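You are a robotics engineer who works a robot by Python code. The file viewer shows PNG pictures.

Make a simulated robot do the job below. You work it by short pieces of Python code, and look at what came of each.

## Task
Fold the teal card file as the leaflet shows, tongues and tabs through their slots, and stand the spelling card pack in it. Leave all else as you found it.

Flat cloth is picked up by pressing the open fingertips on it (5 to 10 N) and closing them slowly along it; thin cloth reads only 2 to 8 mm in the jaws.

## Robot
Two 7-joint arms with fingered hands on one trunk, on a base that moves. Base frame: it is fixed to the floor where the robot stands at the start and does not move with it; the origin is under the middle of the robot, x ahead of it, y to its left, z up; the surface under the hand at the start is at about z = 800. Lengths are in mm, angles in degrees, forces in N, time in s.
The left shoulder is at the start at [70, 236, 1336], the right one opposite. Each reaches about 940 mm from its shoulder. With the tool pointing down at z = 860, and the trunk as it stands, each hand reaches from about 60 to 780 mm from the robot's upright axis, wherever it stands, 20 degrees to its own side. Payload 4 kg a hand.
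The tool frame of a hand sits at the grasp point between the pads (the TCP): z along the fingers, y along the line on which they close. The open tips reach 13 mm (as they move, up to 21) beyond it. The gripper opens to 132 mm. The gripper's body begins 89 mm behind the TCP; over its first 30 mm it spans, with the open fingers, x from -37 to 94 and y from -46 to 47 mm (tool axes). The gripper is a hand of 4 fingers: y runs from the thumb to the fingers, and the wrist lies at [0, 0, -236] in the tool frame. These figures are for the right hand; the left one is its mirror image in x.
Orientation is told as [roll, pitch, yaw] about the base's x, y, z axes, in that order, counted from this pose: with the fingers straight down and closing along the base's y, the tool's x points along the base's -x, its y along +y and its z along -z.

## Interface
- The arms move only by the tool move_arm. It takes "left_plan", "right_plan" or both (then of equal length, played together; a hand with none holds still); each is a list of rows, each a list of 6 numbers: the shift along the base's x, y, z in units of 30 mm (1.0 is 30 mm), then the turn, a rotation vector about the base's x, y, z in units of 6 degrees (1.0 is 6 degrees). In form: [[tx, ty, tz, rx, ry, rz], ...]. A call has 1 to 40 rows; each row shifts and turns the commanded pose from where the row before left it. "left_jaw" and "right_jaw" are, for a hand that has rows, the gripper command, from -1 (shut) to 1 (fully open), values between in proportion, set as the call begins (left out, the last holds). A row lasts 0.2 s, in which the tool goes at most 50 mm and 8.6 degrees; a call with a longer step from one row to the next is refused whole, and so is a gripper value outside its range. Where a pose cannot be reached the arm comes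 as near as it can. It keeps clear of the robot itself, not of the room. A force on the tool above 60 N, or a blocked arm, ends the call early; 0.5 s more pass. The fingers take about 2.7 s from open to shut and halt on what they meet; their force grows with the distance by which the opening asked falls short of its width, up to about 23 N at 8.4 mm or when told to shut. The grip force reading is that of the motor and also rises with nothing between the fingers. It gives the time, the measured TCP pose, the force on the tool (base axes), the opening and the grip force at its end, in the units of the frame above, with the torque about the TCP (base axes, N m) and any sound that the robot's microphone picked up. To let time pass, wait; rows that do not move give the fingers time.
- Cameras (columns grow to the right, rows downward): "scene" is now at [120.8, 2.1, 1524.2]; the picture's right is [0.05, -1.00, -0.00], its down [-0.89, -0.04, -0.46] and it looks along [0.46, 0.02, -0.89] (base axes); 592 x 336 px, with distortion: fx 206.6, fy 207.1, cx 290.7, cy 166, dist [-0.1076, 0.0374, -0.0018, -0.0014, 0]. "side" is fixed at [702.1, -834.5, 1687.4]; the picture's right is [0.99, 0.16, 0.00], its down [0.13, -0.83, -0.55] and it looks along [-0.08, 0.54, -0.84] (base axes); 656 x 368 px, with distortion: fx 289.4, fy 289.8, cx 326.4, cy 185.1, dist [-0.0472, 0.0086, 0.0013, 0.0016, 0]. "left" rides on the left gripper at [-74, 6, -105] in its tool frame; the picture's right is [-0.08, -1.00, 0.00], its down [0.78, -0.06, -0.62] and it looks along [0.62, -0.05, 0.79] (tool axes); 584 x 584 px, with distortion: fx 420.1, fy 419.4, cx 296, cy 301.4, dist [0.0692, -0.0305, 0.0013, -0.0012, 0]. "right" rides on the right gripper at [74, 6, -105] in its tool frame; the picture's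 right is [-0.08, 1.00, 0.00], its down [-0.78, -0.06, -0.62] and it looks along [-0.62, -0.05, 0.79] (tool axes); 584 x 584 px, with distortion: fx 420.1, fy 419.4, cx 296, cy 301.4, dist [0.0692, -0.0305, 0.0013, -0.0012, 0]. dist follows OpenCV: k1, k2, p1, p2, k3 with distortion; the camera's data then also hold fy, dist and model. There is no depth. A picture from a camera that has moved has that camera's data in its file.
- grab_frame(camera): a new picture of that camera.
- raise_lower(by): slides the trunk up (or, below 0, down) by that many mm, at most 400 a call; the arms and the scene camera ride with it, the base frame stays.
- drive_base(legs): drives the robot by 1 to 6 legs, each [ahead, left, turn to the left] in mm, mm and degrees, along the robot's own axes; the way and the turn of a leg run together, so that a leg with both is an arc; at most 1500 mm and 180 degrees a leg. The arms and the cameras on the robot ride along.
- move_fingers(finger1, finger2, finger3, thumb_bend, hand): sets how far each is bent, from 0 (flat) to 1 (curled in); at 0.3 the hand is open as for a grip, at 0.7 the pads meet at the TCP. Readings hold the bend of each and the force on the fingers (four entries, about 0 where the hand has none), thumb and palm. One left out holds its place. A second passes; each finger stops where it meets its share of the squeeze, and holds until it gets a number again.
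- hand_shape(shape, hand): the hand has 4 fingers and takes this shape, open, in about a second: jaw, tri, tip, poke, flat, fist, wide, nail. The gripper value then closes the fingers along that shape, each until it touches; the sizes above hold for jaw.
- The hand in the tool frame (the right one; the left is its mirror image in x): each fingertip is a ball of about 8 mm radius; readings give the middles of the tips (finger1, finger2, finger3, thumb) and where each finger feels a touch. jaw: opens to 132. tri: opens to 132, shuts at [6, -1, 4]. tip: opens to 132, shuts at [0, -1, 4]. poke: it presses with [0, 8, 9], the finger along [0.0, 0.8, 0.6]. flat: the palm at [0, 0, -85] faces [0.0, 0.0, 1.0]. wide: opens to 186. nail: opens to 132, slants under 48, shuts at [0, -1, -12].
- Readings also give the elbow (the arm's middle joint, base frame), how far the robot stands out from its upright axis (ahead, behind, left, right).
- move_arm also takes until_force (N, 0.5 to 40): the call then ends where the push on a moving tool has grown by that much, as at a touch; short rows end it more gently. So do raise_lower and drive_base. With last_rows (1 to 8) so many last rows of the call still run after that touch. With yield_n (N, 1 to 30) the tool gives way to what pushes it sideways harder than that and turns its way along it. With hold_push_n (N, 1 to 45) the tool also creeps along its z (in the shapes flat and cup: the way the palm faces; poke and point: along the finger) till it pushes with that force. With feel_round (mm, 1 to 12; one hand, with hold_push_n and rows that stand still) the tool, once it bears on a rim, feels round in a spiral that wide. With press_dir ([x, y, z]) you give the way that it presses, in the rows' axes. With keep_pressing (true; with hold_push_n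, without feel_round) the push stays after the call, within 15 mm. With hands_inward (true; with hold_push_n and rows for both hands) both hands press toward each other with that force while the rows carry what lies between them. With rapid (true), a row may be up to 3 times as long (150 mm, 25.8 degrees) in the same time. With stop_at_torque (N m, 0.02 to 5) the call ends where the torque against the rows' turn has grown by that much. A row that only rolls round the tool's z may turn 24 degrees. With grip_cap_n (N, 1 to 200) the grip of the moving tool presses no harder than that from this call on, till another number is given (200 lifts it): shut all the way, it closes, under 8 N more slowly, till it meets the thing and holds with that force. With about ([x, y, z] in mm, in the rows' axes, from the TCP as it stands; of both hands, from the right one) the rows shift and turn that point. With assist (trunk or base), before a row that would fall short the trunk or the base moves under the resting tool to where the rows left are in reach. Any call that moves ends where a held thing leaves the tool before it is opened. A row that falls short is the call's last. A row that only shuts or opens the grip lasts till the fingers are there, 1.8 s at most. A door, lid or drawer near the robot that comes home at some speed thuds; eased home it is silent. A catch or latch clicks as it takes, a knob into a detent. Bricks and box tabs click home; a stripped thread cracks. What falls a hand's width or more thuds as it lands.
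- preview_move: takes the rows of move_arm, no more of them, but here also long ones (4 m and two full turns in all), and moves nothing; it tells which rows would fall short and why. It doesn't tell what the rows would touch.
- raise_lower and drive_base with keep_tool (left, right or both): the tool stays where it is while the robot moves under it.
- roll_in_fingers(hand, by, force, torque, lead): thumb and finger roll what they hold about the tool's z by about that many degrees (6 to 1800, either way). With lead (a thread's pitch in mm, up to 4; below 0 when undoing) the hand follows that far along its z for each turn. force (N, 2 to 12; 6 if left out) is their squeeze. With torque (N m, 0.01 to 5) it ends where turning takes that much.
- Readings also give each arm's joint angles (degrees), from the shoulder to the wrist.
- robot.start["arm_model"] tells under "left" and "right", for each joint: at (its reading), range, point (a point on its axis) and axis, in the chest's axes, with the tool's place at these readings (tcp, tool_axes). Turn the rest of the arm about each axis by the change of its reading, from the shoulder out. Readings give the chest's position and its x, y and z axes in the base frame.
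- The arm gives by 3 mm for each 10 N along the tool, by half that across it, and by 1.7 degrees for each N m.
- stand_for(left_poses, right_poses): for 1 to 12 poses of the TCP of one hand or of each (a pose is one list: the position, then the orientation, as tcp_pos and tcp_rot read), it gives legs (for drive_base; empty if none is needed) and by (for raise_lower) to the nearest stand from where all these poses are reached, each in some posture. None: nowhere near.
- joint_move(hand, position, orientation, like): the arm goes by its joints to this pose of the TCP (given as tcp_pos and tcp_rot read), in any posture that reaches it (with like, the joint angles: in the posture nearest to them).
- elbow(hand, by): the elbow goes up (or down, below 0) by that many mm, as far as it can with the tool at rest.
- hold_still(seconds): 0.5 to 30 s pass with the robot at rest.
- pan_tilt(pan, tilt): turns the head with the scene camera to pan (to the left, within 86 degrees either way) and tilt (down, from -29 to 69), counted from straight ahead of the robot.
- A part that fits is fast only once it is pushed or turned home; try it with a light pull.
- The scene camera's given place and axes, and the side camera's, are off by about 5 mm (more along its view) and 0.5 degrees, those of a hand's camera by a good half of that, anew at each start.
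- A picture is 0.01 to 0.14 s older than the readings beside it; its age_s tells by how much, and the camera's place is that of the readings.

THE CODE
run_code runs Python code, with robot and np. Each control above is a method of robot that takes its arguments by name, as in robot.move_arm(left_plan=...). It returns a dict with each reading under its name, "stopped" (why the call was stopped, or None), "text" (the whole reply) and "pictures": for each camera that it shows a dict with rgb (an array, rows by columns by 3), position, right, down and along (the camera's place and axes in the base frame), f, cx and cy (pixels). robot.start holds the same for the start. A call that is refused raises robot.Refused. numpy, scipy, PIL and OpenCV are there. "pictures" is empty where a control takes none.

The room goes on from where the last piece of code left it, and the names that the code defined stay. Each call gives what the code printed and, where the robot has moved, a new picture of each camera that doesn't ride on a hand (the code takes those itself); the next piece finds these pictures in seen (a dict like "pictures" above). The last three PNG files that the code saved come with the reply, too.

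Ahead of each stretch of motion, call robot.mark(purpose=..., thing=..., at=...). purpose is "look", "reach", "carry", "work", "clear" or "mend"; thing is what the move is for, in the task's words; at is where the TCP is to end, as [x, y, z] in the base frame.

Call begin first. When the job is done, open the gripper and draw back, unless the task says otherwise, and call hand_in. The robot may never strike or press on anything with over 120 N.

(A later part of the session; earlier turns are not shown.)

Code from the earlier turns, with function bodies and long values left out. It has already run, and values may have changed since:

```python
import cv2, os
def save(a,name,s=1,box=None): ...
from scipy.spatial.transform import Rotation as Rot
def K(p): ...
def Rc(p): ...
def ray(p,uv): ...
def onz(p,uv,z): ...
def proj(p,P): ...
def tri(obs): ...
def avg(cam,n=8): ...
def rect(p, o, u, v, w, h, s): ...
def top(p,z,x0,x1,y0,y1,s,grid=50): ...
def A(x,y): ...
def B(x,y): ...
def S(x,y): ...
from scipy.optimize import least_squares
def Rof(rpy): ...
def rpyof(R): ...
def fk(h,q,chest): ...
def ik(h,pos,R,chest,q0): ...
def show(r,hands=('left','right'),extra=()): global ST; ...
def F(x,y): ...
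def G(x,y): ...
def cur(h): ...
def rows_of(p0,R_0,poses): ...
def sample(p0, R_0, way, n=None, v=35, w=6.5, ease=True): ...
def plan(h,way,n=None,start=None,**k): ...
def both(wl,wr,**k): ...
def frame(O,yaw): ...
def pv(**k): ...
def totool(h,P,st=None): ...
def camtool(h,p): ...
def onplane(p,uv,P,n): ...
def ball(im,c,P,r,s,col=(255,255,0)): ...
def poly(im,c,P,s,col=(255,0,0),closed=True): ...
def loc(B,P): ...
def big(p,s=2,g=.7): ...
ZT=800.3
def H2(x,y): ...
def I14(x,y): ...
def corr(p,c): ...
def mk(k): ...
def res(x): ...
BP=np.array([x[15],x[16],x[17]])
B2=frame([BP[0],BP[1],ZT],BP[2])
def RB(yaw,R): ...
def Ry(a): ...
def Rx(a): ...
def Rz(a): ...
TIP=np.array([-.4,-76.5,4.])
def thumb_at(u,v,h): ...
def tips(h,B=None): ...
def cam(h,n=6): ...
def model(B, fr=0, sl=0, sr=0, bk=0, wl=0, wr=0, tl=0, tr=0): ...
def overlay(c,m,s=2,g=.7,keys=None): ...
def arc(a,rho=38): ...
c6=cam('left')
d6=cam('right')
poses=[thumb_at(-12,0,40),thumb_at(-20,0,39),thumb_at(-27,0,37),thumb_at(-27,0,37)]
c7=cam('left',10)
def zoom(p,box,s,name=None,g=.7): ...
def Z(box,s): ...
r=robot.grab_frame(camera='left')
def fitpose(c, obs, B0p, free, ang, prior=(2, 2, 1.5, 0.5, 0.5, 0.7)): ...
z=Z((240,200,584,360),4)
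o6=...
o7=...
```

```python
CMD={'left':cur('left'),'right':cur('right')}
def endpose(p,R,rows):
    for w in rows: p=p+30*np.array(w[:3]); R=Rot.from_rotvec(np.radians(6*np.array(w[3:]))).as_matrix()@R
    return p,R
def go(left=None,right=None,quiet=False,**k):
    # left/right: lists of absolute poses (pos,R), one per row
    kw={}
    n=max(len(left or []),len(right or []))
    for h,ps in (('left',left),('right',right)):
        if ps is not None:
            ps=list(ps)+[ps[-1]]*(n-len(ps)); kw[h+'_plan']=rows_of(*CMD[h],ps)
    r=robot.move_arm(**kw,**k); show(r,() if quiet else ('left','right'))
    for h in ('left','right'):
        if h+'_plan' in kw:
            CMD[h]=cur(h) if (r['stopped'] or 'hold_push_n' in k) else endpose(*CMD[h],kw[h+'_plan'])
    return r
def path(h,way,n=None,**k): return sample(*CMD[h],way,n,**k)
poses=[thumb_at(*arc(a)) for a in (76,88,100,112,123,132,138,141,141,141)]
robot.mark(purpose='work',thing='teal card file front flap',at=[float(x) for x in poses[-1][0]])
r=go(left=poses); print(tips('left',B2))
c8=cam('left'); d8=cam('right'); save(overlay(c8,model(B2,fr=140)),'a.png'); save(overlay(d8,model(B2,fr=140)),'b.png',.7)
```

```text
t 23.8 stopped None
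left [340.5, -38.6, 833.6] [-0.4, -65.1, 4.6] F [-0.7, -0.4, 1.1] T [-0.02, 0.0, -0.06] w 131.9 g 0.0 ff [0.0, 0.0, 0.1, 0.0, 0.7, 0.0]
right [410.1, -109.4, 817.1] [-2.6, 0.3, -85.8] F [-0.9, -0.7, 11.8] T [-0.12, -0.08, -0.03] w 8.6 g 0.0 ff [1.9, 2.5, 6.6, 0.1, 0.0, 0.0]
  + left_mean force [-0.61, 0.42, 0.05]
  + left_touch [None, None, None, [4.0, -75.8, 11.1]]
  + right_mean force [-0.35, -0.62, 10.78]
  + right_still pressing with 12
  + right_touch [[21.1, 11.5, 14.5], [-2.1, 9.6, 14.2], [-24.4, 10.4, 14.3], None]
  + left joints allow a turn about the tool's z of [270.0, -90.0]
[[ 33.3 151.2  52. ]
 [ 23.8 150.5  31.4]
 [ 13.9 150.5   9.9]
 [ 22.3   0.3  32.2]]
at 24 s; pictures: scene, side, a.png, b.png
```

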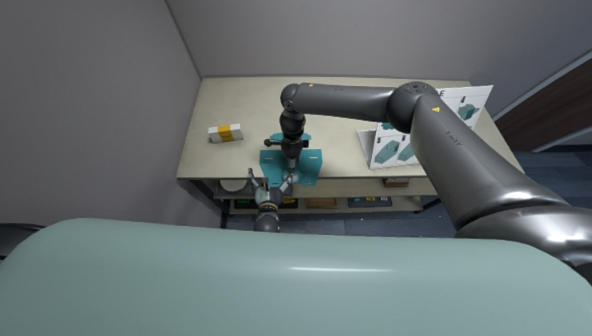

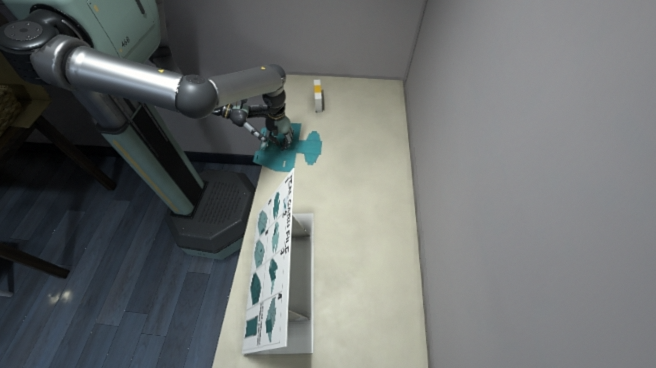

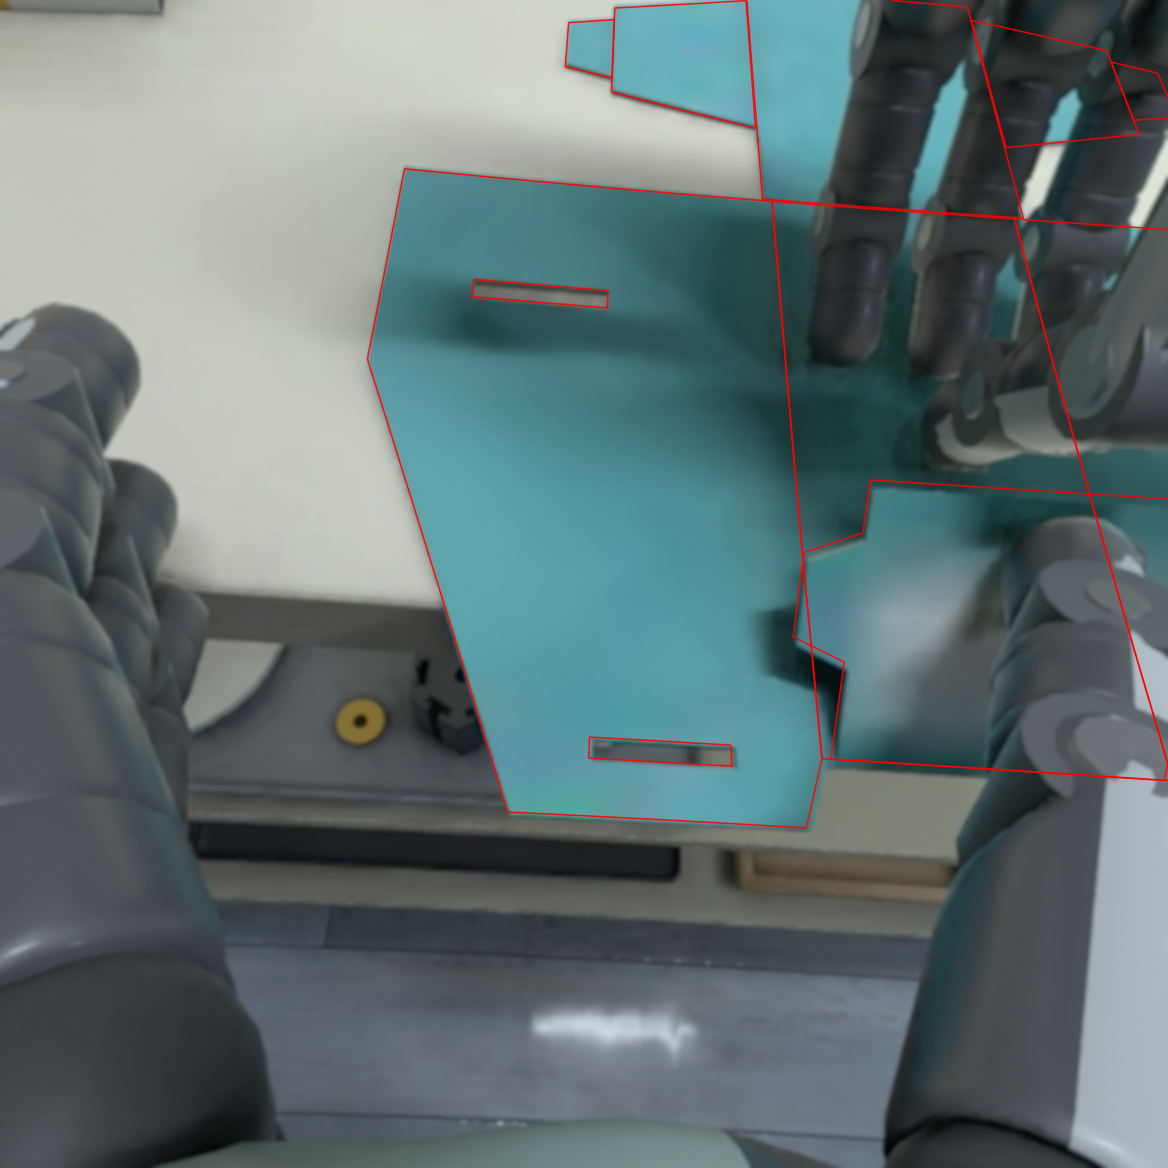

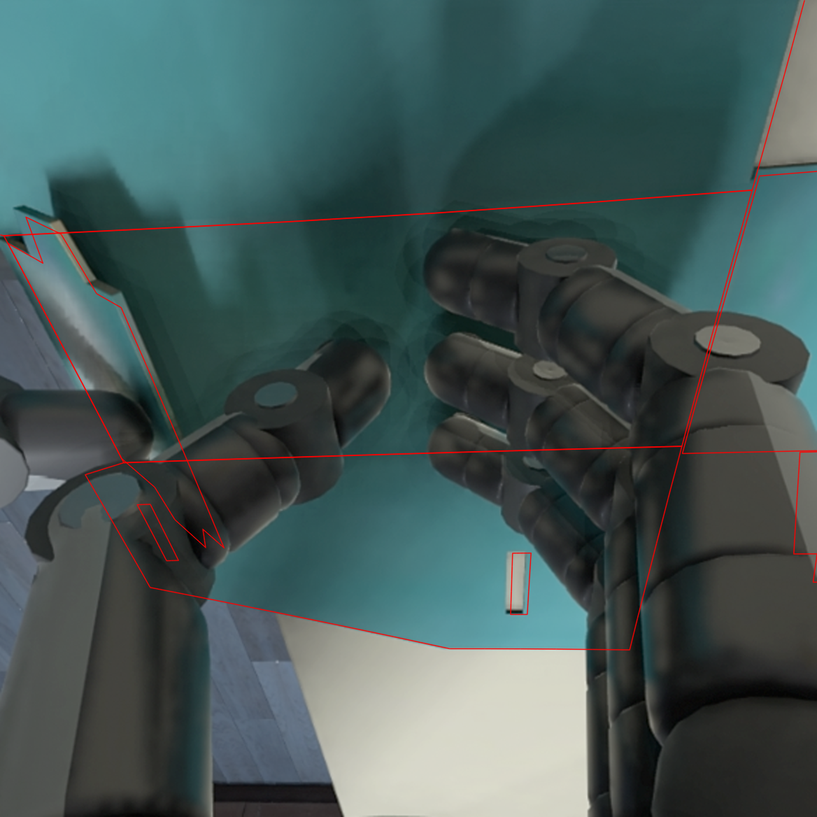

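```python
poses=[thumb_at(*arc(a)) for a in (133,122,110,98,89,84,84,84)]
robot.mark(purpose='work',thing='teal card file front flap',at=[float(x) for x in poses[-1][0]])
r=go(left=poses); print(tips('left',B2))
c9=cam('left'); d9=cam('right'); save(overlay(c9,model(B2,fr=90)),'a.png'); zoom(c9,(240,200,584,360),4,'b.png')
```

```text
t 25.5 stopped None
left [304.8, -41.8, 839.8] [-0.3, -65.1, 4.6] F [-0.3, -0.1, 0.0] T [0.0, 0.0, -0.01] w 131.9 g 0.1 ff [0.0, 0.0, 0.0, 0.1, 0.0, 0.0]
right [410.1, -109.4, 817.3] [-2.5, 0.4, -85.8] F [1.4, 0.4, 10.7] T [-0.15, -0.15, -0.01] w 8.0 g 0.2 ff [0.0, 5.8, 5.5, 0.0, 0.0, 0.1]
  + left_mean force [0.21, -0.16, -0.22]
  + right_mean force [0.65, -0.58, 11.56]
  + right_still pressing with 12
  + right_touch [None, [-0.7, 9.4, 14.5], [-23.7, 11.0, 14.4], None]
  + left joints allow a turn about the tool's z of [270.0, -90.0]
[[ -2.7 150.8  58.3]
 [-12.2 150.1  37.6]
 [-22.  150.   16.1]
 [-13.8   0.9  37.9]]
at 26 s; pictures: scene, side, a.png, b.png
```

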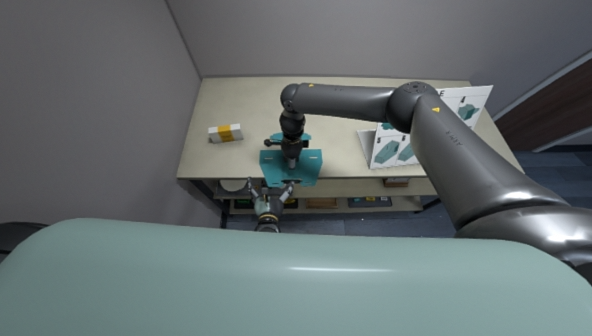

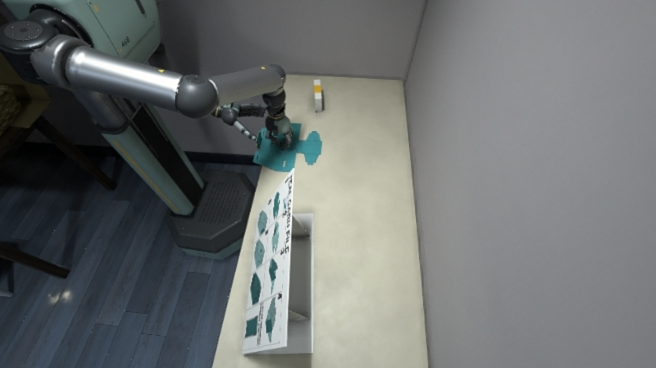

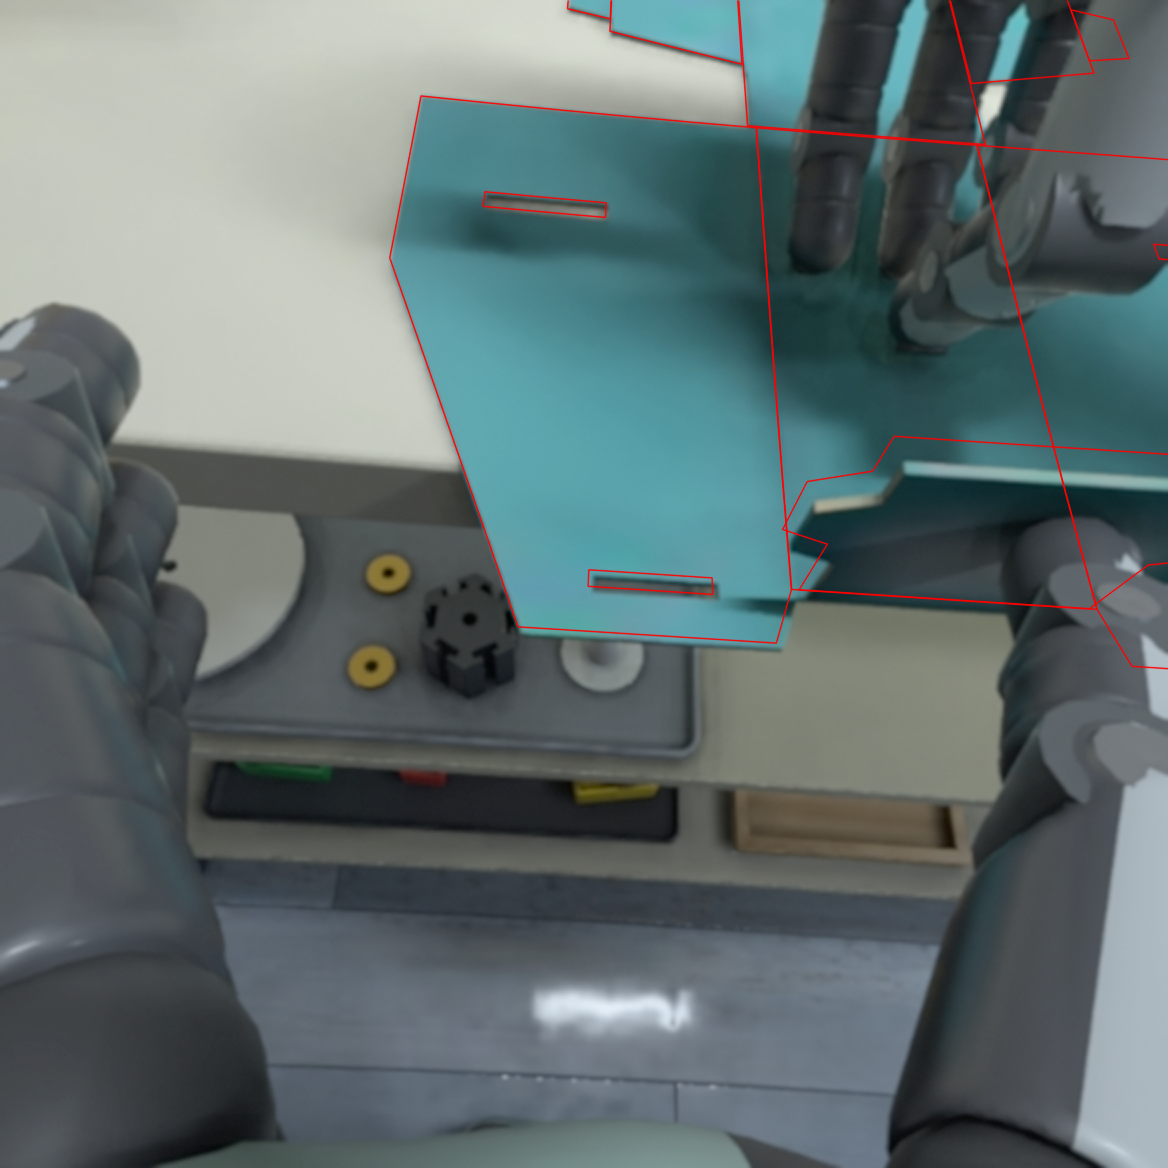

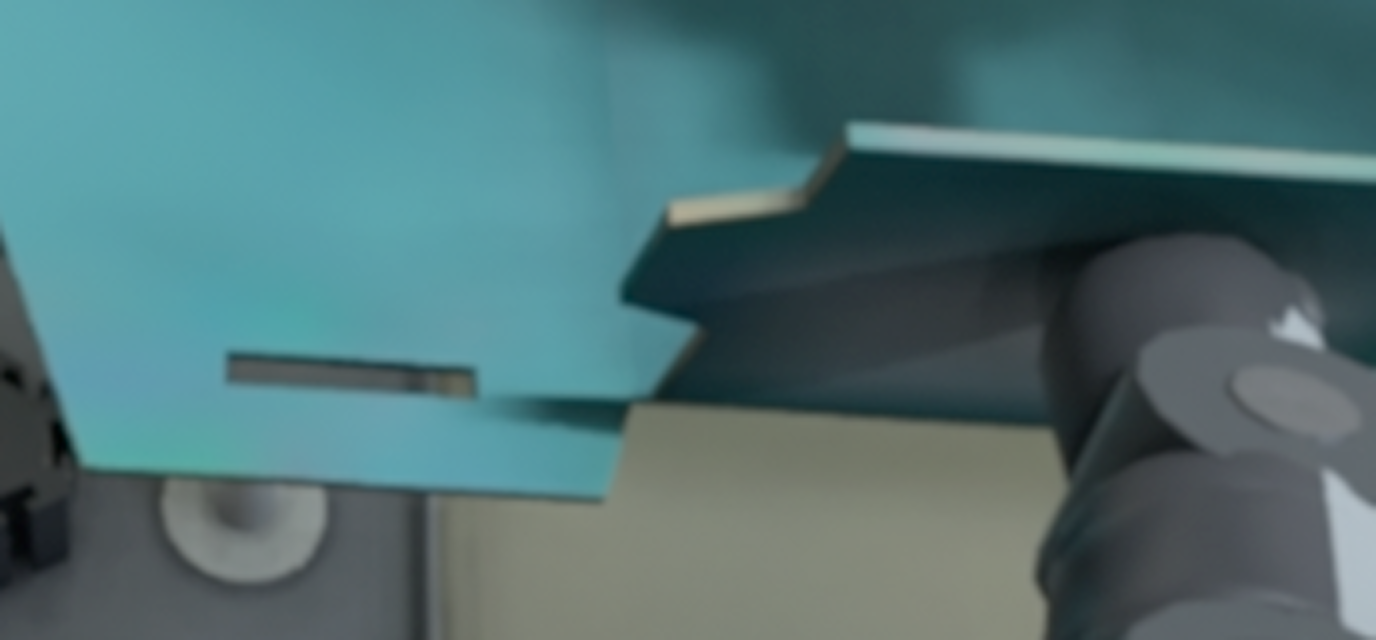

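```python
o9=[('front',5,z(847,136)),('front',4,z(805,197)),('front',3,z(667,213)),('front',2,z(622,294)),('sideL',1,z(604,498)),('sideL',2,z(80,466)),('fsL',2,z(226,354)),('fsL',0,z(477,400)),('sideL',3,H2(390,258)),('sideL',4,H2(421,96)),('wingL',0,H2(742,64))]
fitpose(c9,o9,BP,['fr'],dict(fr=85))
poses=[thumb_at(*arc(a)) for a in (78,72,72)]
robot.mark(purpose='work',thing='teal card file front flap',at=[float(x) for x in poses[-1][0]])
r=go(left=poses); print(tips('left',B2))
c10=cam('left'); save(overlay(c10,model(B2,fr=85)),'a.png'); zoom(c10,(240,200,584,360),4,'b.png')
```

```text
pose d [-1.3 -0.9  0.3  0.1 -0.2  0.2] {'fr': 84.7} res [1.1 0.3 0.8 1.3 0.4 0.7 0.8 0.8 1.1 0.2 0.6]
t 26.3 stopped None
left [297.8, -42.0, 837.2] [-0.3, -65.1, 4.6] F [0.6, -0.3, -0.2] T [0.02, 0.0, 0.01] w 131.9 g 0.0 ff [0.0, 0.0, 0.0, 0.0, 0.0, 0.0]
right [410.6, -110.6, 817.1] [-2.5, 0.1, -85.6] F [0.9, 0.5, 11.3] T [-0.15, -0.15, -0.02] w 8.0 g 0.0 ff [0.0, 5.1, 6.1, 0.0, 0.1, 0.1]
  + right_still pressing with 12
  + right_touch [None, [-1.5, 10.4, 15.0], [-24.3, 10.9, 13.7], None]
  + left joints allow a turn about the tool's z of [270.0, -90.0]
[[ -9.7 151.1  55.7]
 [-19.2 150.4  35. ]
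 [-29.  150.4  13.5]
 [-20.8   1.2  35.3]]
at 26 s; pictures: scene, side, a.png, b.png
```

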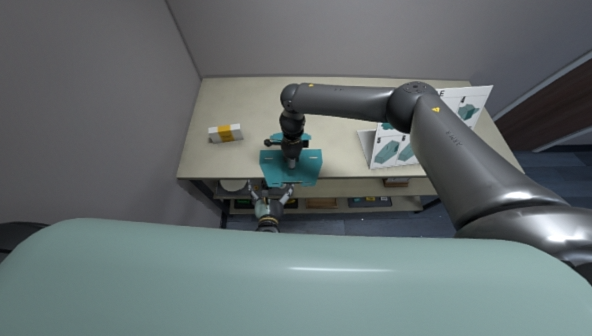

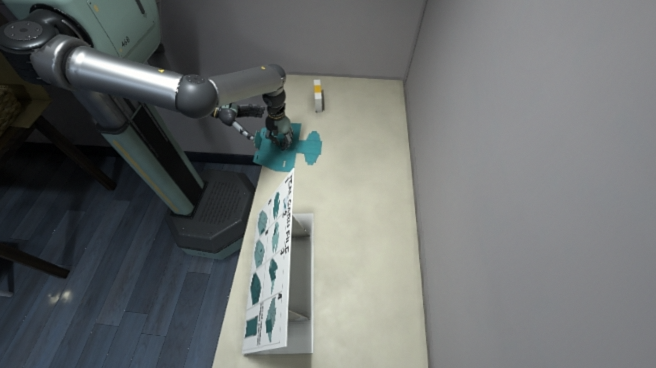

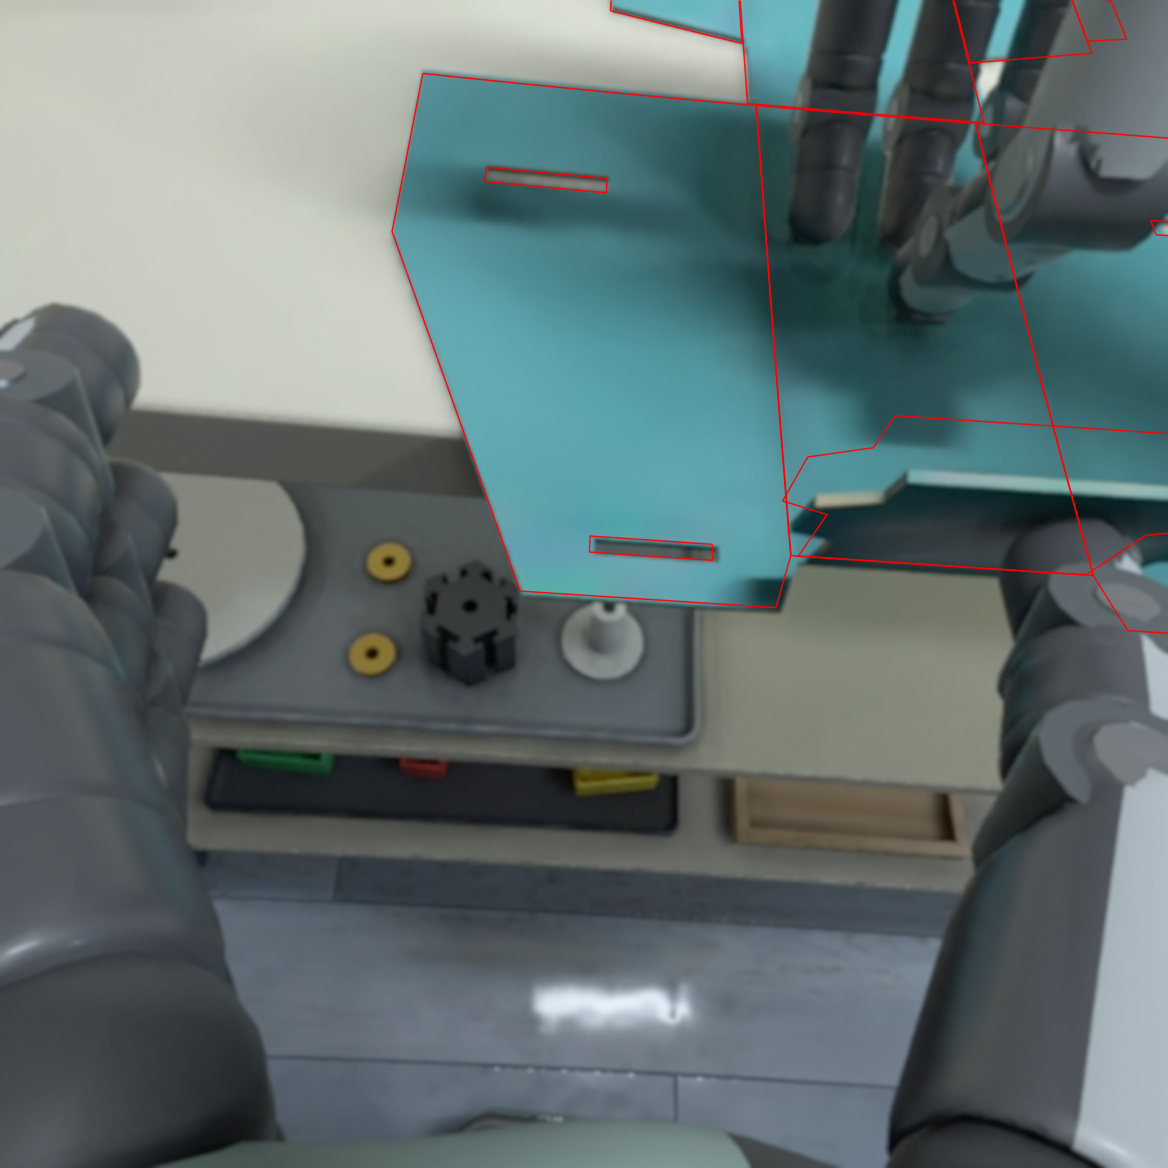

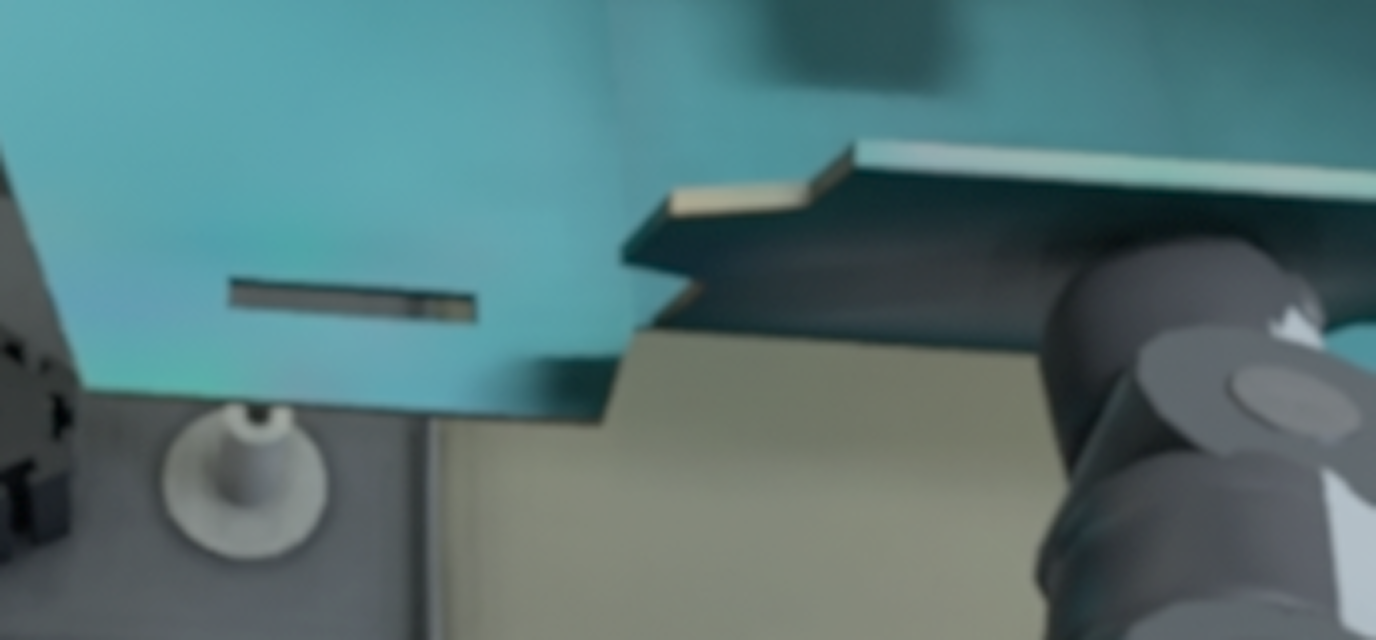

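```python
poses=[thumb_at(*arc(a)) for a in (66,57,48,42,42)]
robot.mark(purpose='work',thing='teal card file front flap',at=[float(x) for x in poses[-1][0]])
r=go(left=poses); print(tips('left',B2))
c11=cam('left'); save(overlay(c11,model(B2,fr=60)),'a.png'); zoom(c11,(240,180,584,340),4,'b.png')
```

```text
t 27.6 stopped None
left [283.4, -43.3, 822.0] [-0.3, -65.1, 4.6] F [0.0, 0.6, -0.1] T [-0.06, 0.02, 0.0] w 131.9 g 0.1 ff [0.0, 0.0, 0.1, 0.1, 0.1, 0.0]
right [411.2, -109.5, 817.0] [-2.4, 0.1, -85.4] F [0.5, -0.1, 11.4] T [-0.19, -0.18, 0.04] w 8.1 g 0.2 ff [0.1, 2.9, 7.7, 0.1, 0.0, 0.0]
  + right_still pressing with 12
  + right_touch [None, [-0.2, 10.1, 14.2], [-23.0, 10.4, 14.2], None]
  + left joints allow a turn about the tool's z of [270.0, -90.0]
[[-24.1 150.9  40.5]
 [-33.6 150.2  19.8]
 [-43.5 150.2  -1.7]
 [-35.3   1.   20.1]]
at 28 s; pictures: scene, side, a.png, b.png
```

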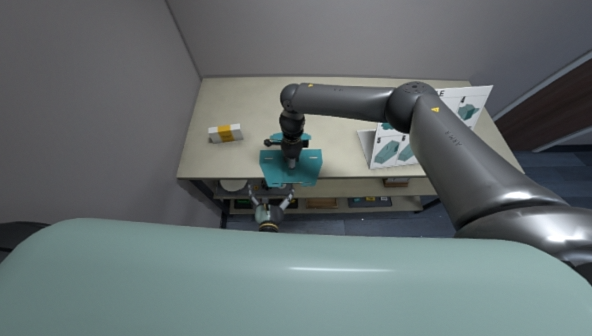

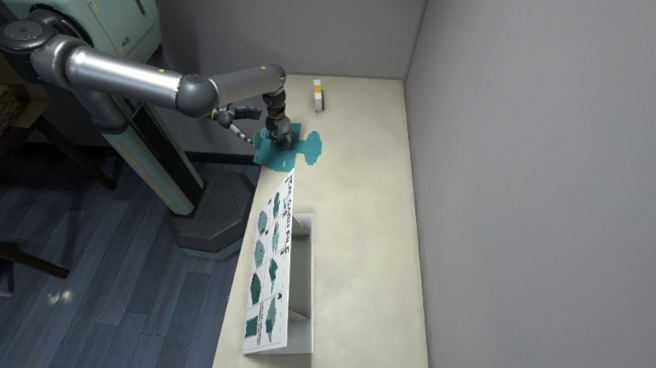

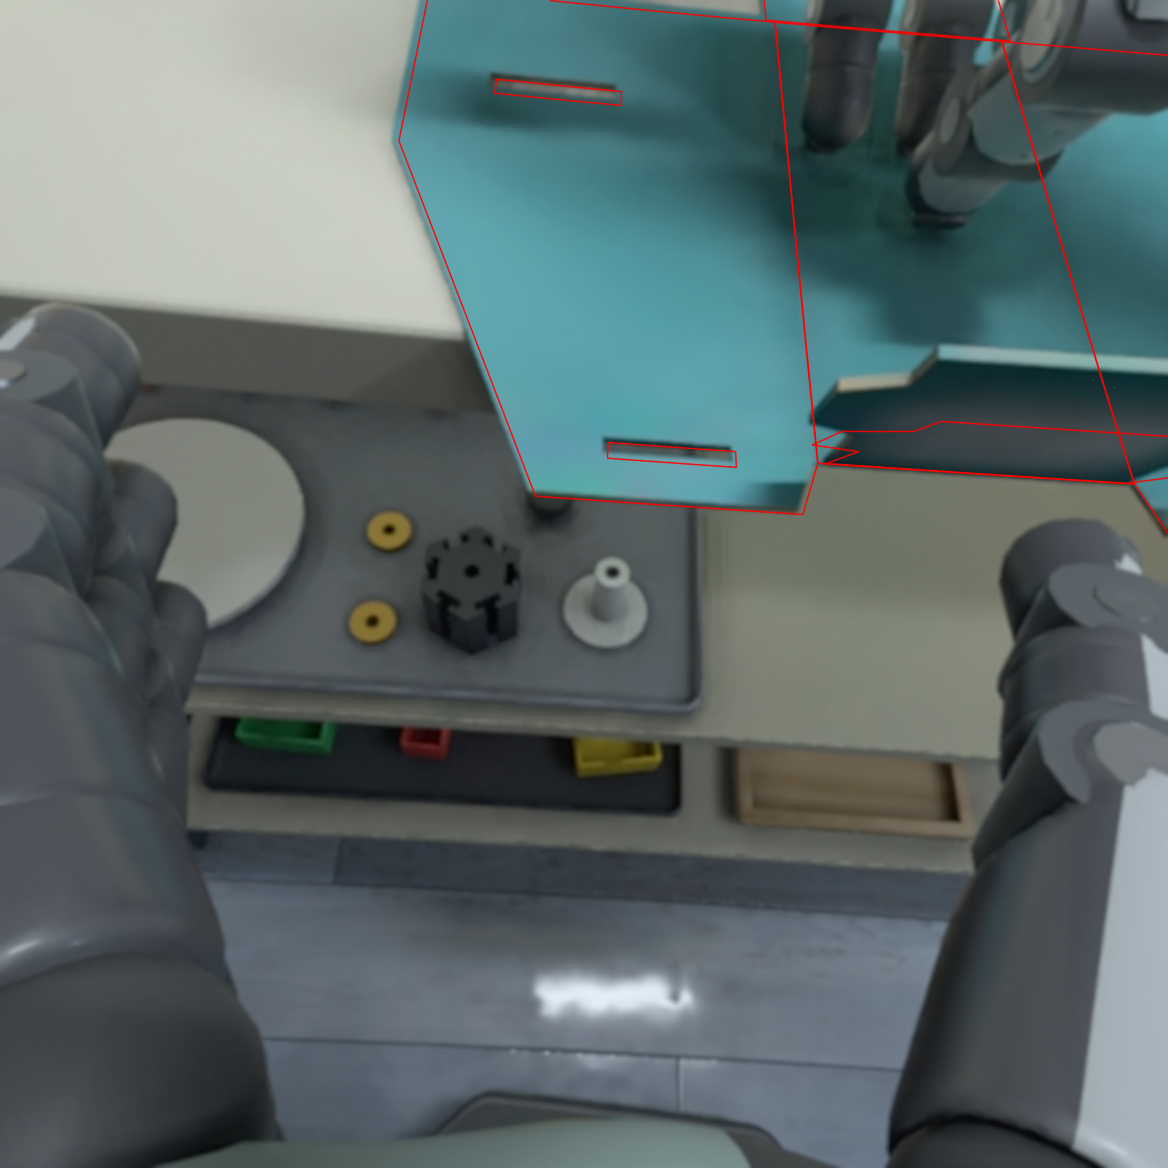

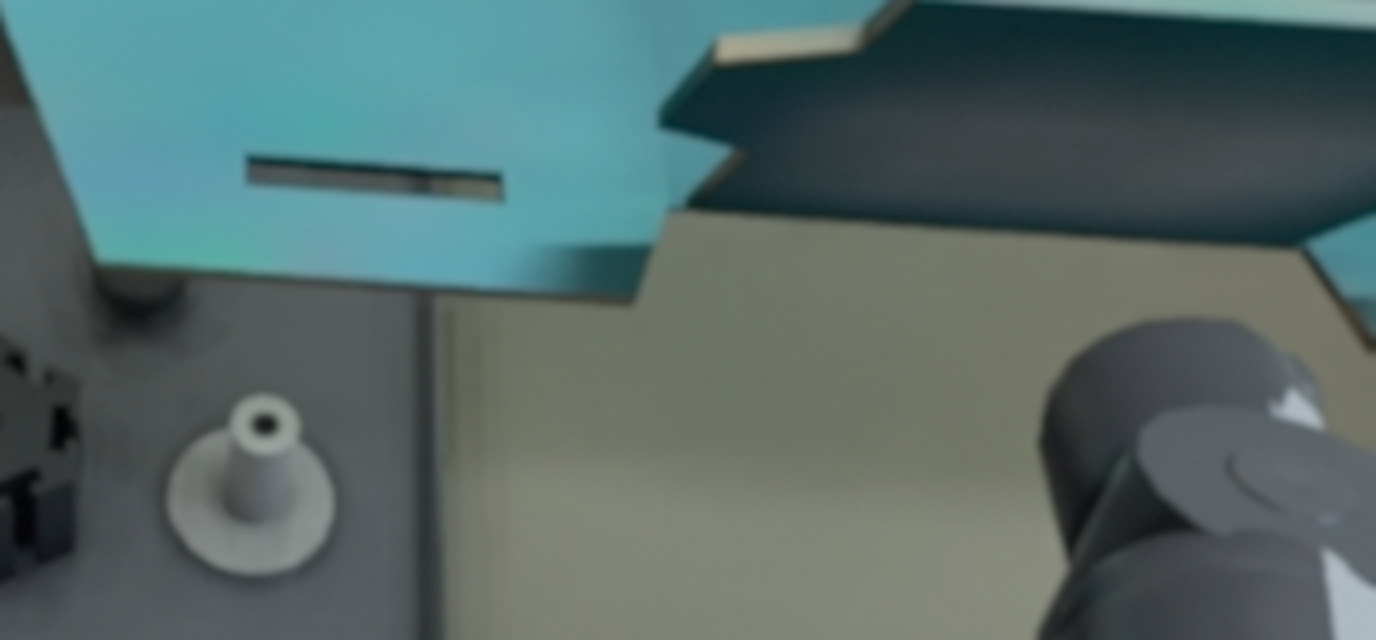

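```python
z=Z((240,200,584,360),4)
o10=[('front',5,z(854,155)),('front',4,z(808,195)),('front',3,z(670,204)),('front',2,z(623,255)),('sideL',1,z(601,421)),('sideL',2,z(83,388)),('fsL',2,z(229,279)),('fsL',0,z(478,325)),('sideL',3,H2(392,231)),('sideL',4,H2(423,73)),('wingL',0,H2(743,43))]
fitpose(c10,o10,BP,['fr'],dict(fr=75))
z=Z((240,180,584,340),4)
o11=[('front',5,H2(939,352)),('front',4,z(860,37)),('front',3,z(716,52)),('front',2,z(660,117)),('sideL',1,z(634,300)),('sideL',2,z(96,265)),('fsL',2,z(246,158)),('fsL',0,z(504,204)),('sideL',3,H2(393,139)),('bsL',2,H2(491,74)),('sideR',1,z(1372,348))]
B3,a3=fitpose(c11,o11,BP,['fr'],dict(fr=75))
print(loc(B2,B3(0,0,0)))
```

```text
pose d [-1.  -0.8  0.8  0.1  0.1  0.1] {'fr': 73.4} res [0.7 0.3 0.6 1.4 0.3 0.9 0.6 0.9 0.4 0.1 0.1]
pose d [ 0.5  1.1  0.4  0.1 -0.   0.1] {'fr': 70.1} res [0.7 0.3 0.8 1.  0.5 1.  0.2 0.8 1.1 0.6 0.2]
[0.6 1.  0.4]
at 28 s; pictures: none, as the robot has not moved
```

```python
def thumb_atR(u,v,h,R): return (B2(u,v,h)-R@TIP,R)
RL6=RB(BP[2],Rx(6)@Rof([0,-65,0]))
angs=[50,62,76,90,104,118,131,142,150,155,158,158,158]
poses=[thumb_atR(*arc(a),RB(BP[2],Rx(6*min(1,(i+1)/6))@Rof([0,-65,0]))) for i,a in enumerate(angs)]
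robot.mark(purpose='work',thing='teal card file front flap',at=[float(x) for x in poses[-1][0]])
r=go(left=poses); print(tips('left',B2))
c12=cam('left'); d12=cam('right'); save(overlay(c12,model(B2,fr=157)),'a.png',.8)
save(np.hstack([zoom(d8,(0,120,180,360),4),zoom(d12,(0,120,180,360),4)]),'b.png')
```

```text
t 30.5 stopped None
left [349.4, -38.8, 834.8] [13.4, -64.2, -7.8] F [-0.1, -0.5, 0.5] T [-0.04, 0.01, -0.02] w 131.1 g 0.0 ff [0.0, 0.0, 0.0, 0.1, 0.7, 0.0]
right [411.1, -109.5, 817.1] [-2.5, 0.1, -85.6] F [1.5, -0.2, 11.9] T [-0.15, -0.14, 0.02] w 8.0 g 0.1 ff [0.1, 4.2, 7.1, 0.1, 0.1, 0.0]
  + left_mean force [-0.4, -0.17, 0.7]
  + left_touch [None, None, None, [6.1, -85.6, 10.2]]
  + right_mean force [1.2, -0.08, 11.09]
  + right_still pressing with 12
  + right_touch [None, [-1.2, 9.5, 14.5], [-24.1, 9.8, 14.8], None]
  + left joints allow a turn about the tool's z of [260.0, -90.0]
[[ 42.1 148.   60.8]
 [ 32.6 149.4  40.2]
 [ 22.6 151.6  18.8]
 [ 29.6   1.   26. ]]
at 31 s; pictures: scene, side, a.png, b.png
```

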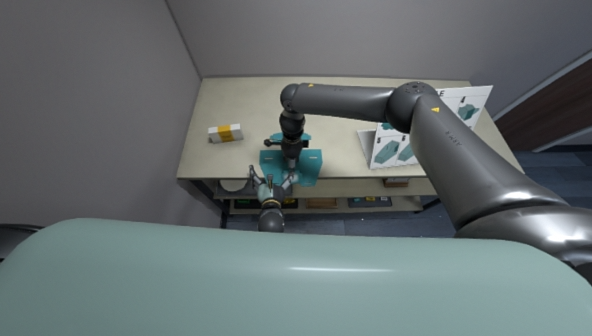

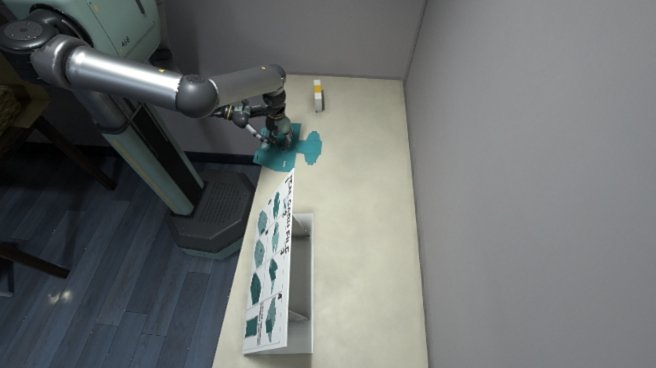

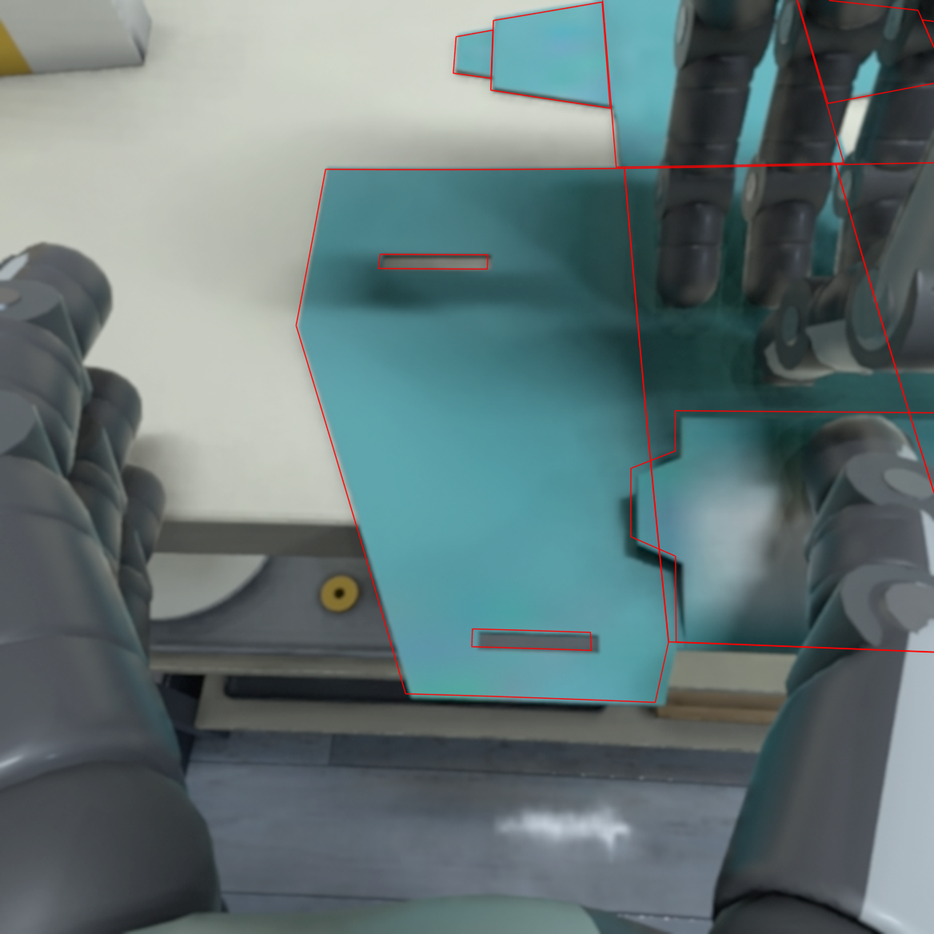

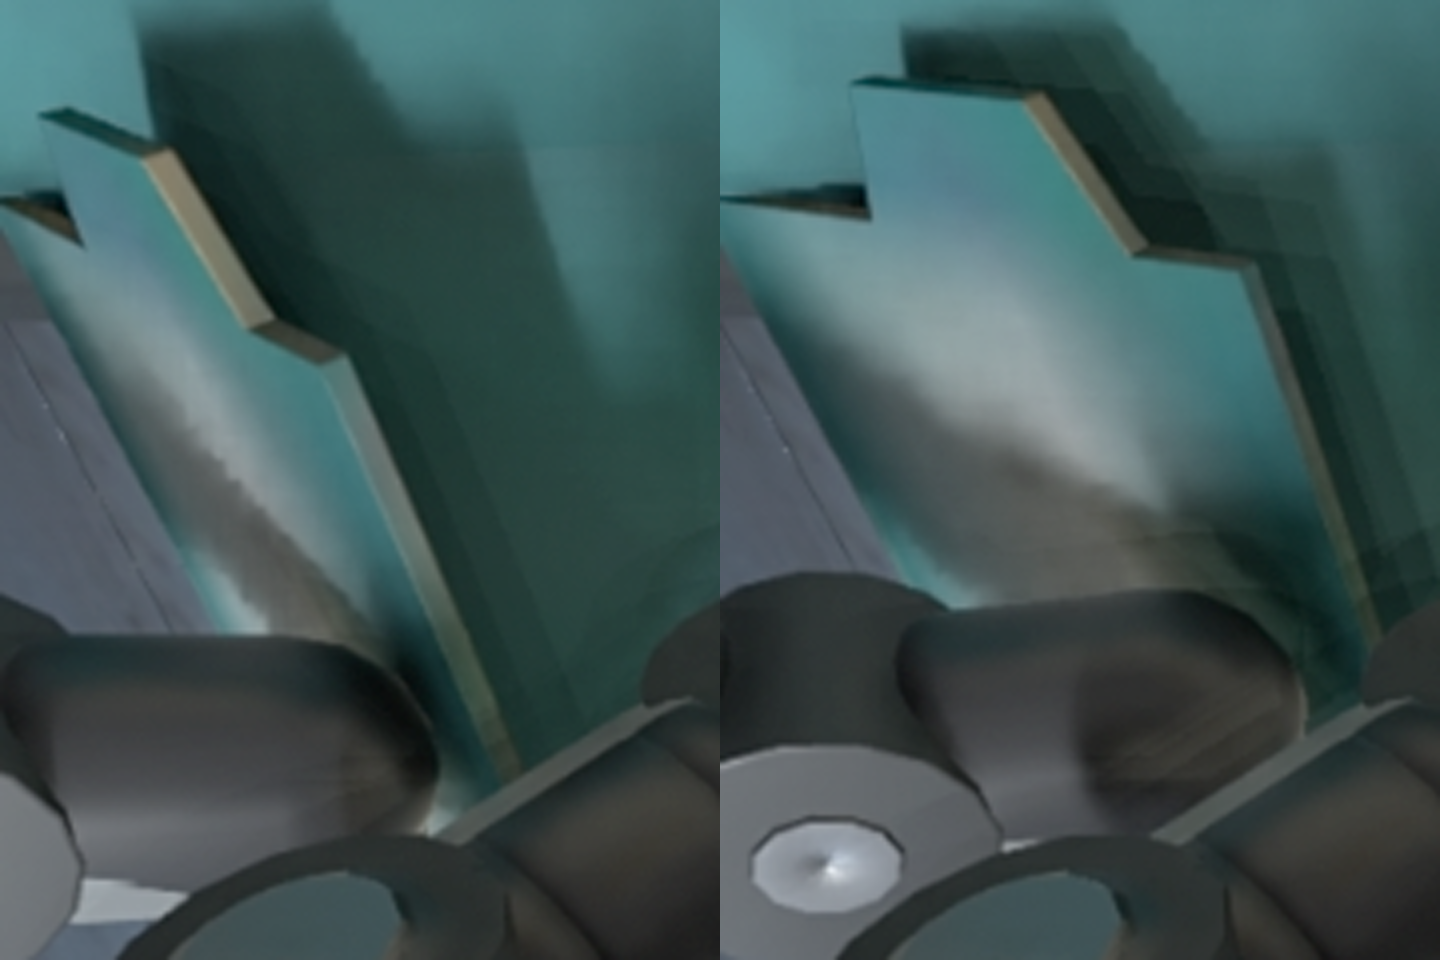

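```python
z=Z((0,120,180,360),4)
com=[('back',0,I14(756,168)),('sideR',3,I14(447,647)),('bsR',0,I14(508,552)),('base',0,z(4,198))]
fitpose(d8,[('front',2,z(53,112)),('front',3,z(158,151)),('front',4,z(261,325)),('front',5,z(335,359))]+com,BP,['fr'],dict(fr=140))
fitpose(d12,[('front',2,z(861-720,80)),('front',3,z(1034-720,95)),('front',4,z(1139-720,252)),('front',5,z(1247-720,266))]+com,BP,['fr'],dict(fr=155));
```

```text
pose d [-1.5  1.1 -1.2 -0.2 -0.9  0.2] {'fr': 141.9} res [0.9 0.9 0.2 0.6 0.3 0.5 0.7 7.4]
pose d [-0.8  0.4 -1.2 -0.1 -1.4  0.5] {'fr': 158.7} res [1.4 0.6 0.3 0.4 0.4 0.4 0.3 8.1]
at 31 s; pictures: none, as the robot has not moved
```

```python
angs=[160.5,160.5,160.5,152,138,122,106,92,80,70,64,64]
poses=[thumb_atR(*arc(a),RB(BP[2],Rx(6*min(1,max(0,(9-i)/6)))@Rof([0,-65,0]))) for i,a in enumerate(angs)]
robot.mark(purpose='work',thing='teal card file front flap',at=[float(x) for x in poses[-1][0]])
r=go(left=poses); print(tips('left',B2))
c13=cam('left'); save(overlay(c13,model(B2,fr=90)),'a.png'); zoom(c13,(240,160,584,320),4,'b.png')
```

```text
t 33.0 stopped None
left [293.0, -41.4, 832.8] [-0.3, -64.8, 4.6] F [0.0, -0.1, -0.7] T [0.05, -0.01, -0.01] w 131.2 g 0.1 ff [0.1, 0.1, 0.0, 0.0, 0.0, 0.0]
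right [411.0, -109.5, 817.0] [-2.5, 0.1, -85.6] F [0.2, 0.6, 11.2] T [-0.19, -0.08, 0.01] w 8.3 g 0.0 ff [0.6, 1.6, 8.6, 0.0, 0.0, 0.0]
  + right_still pressing with 12
  + right_touch [[22.0, 9.3, 14.0], [-0.6, 10.2, 14.2], [-23.9, 10.0, 13.5], None]
  + left joints allow a turn about the tool's z of [270.0, -90.0]
[[-14.3 152.1  51.2]
 [-23.9 151.4  30.6]
 [-33.9 151.3   9.1]
 [-26.7   2.7  31.4]]
at 33 s; pictures: scene, side, a.png, b.png
```

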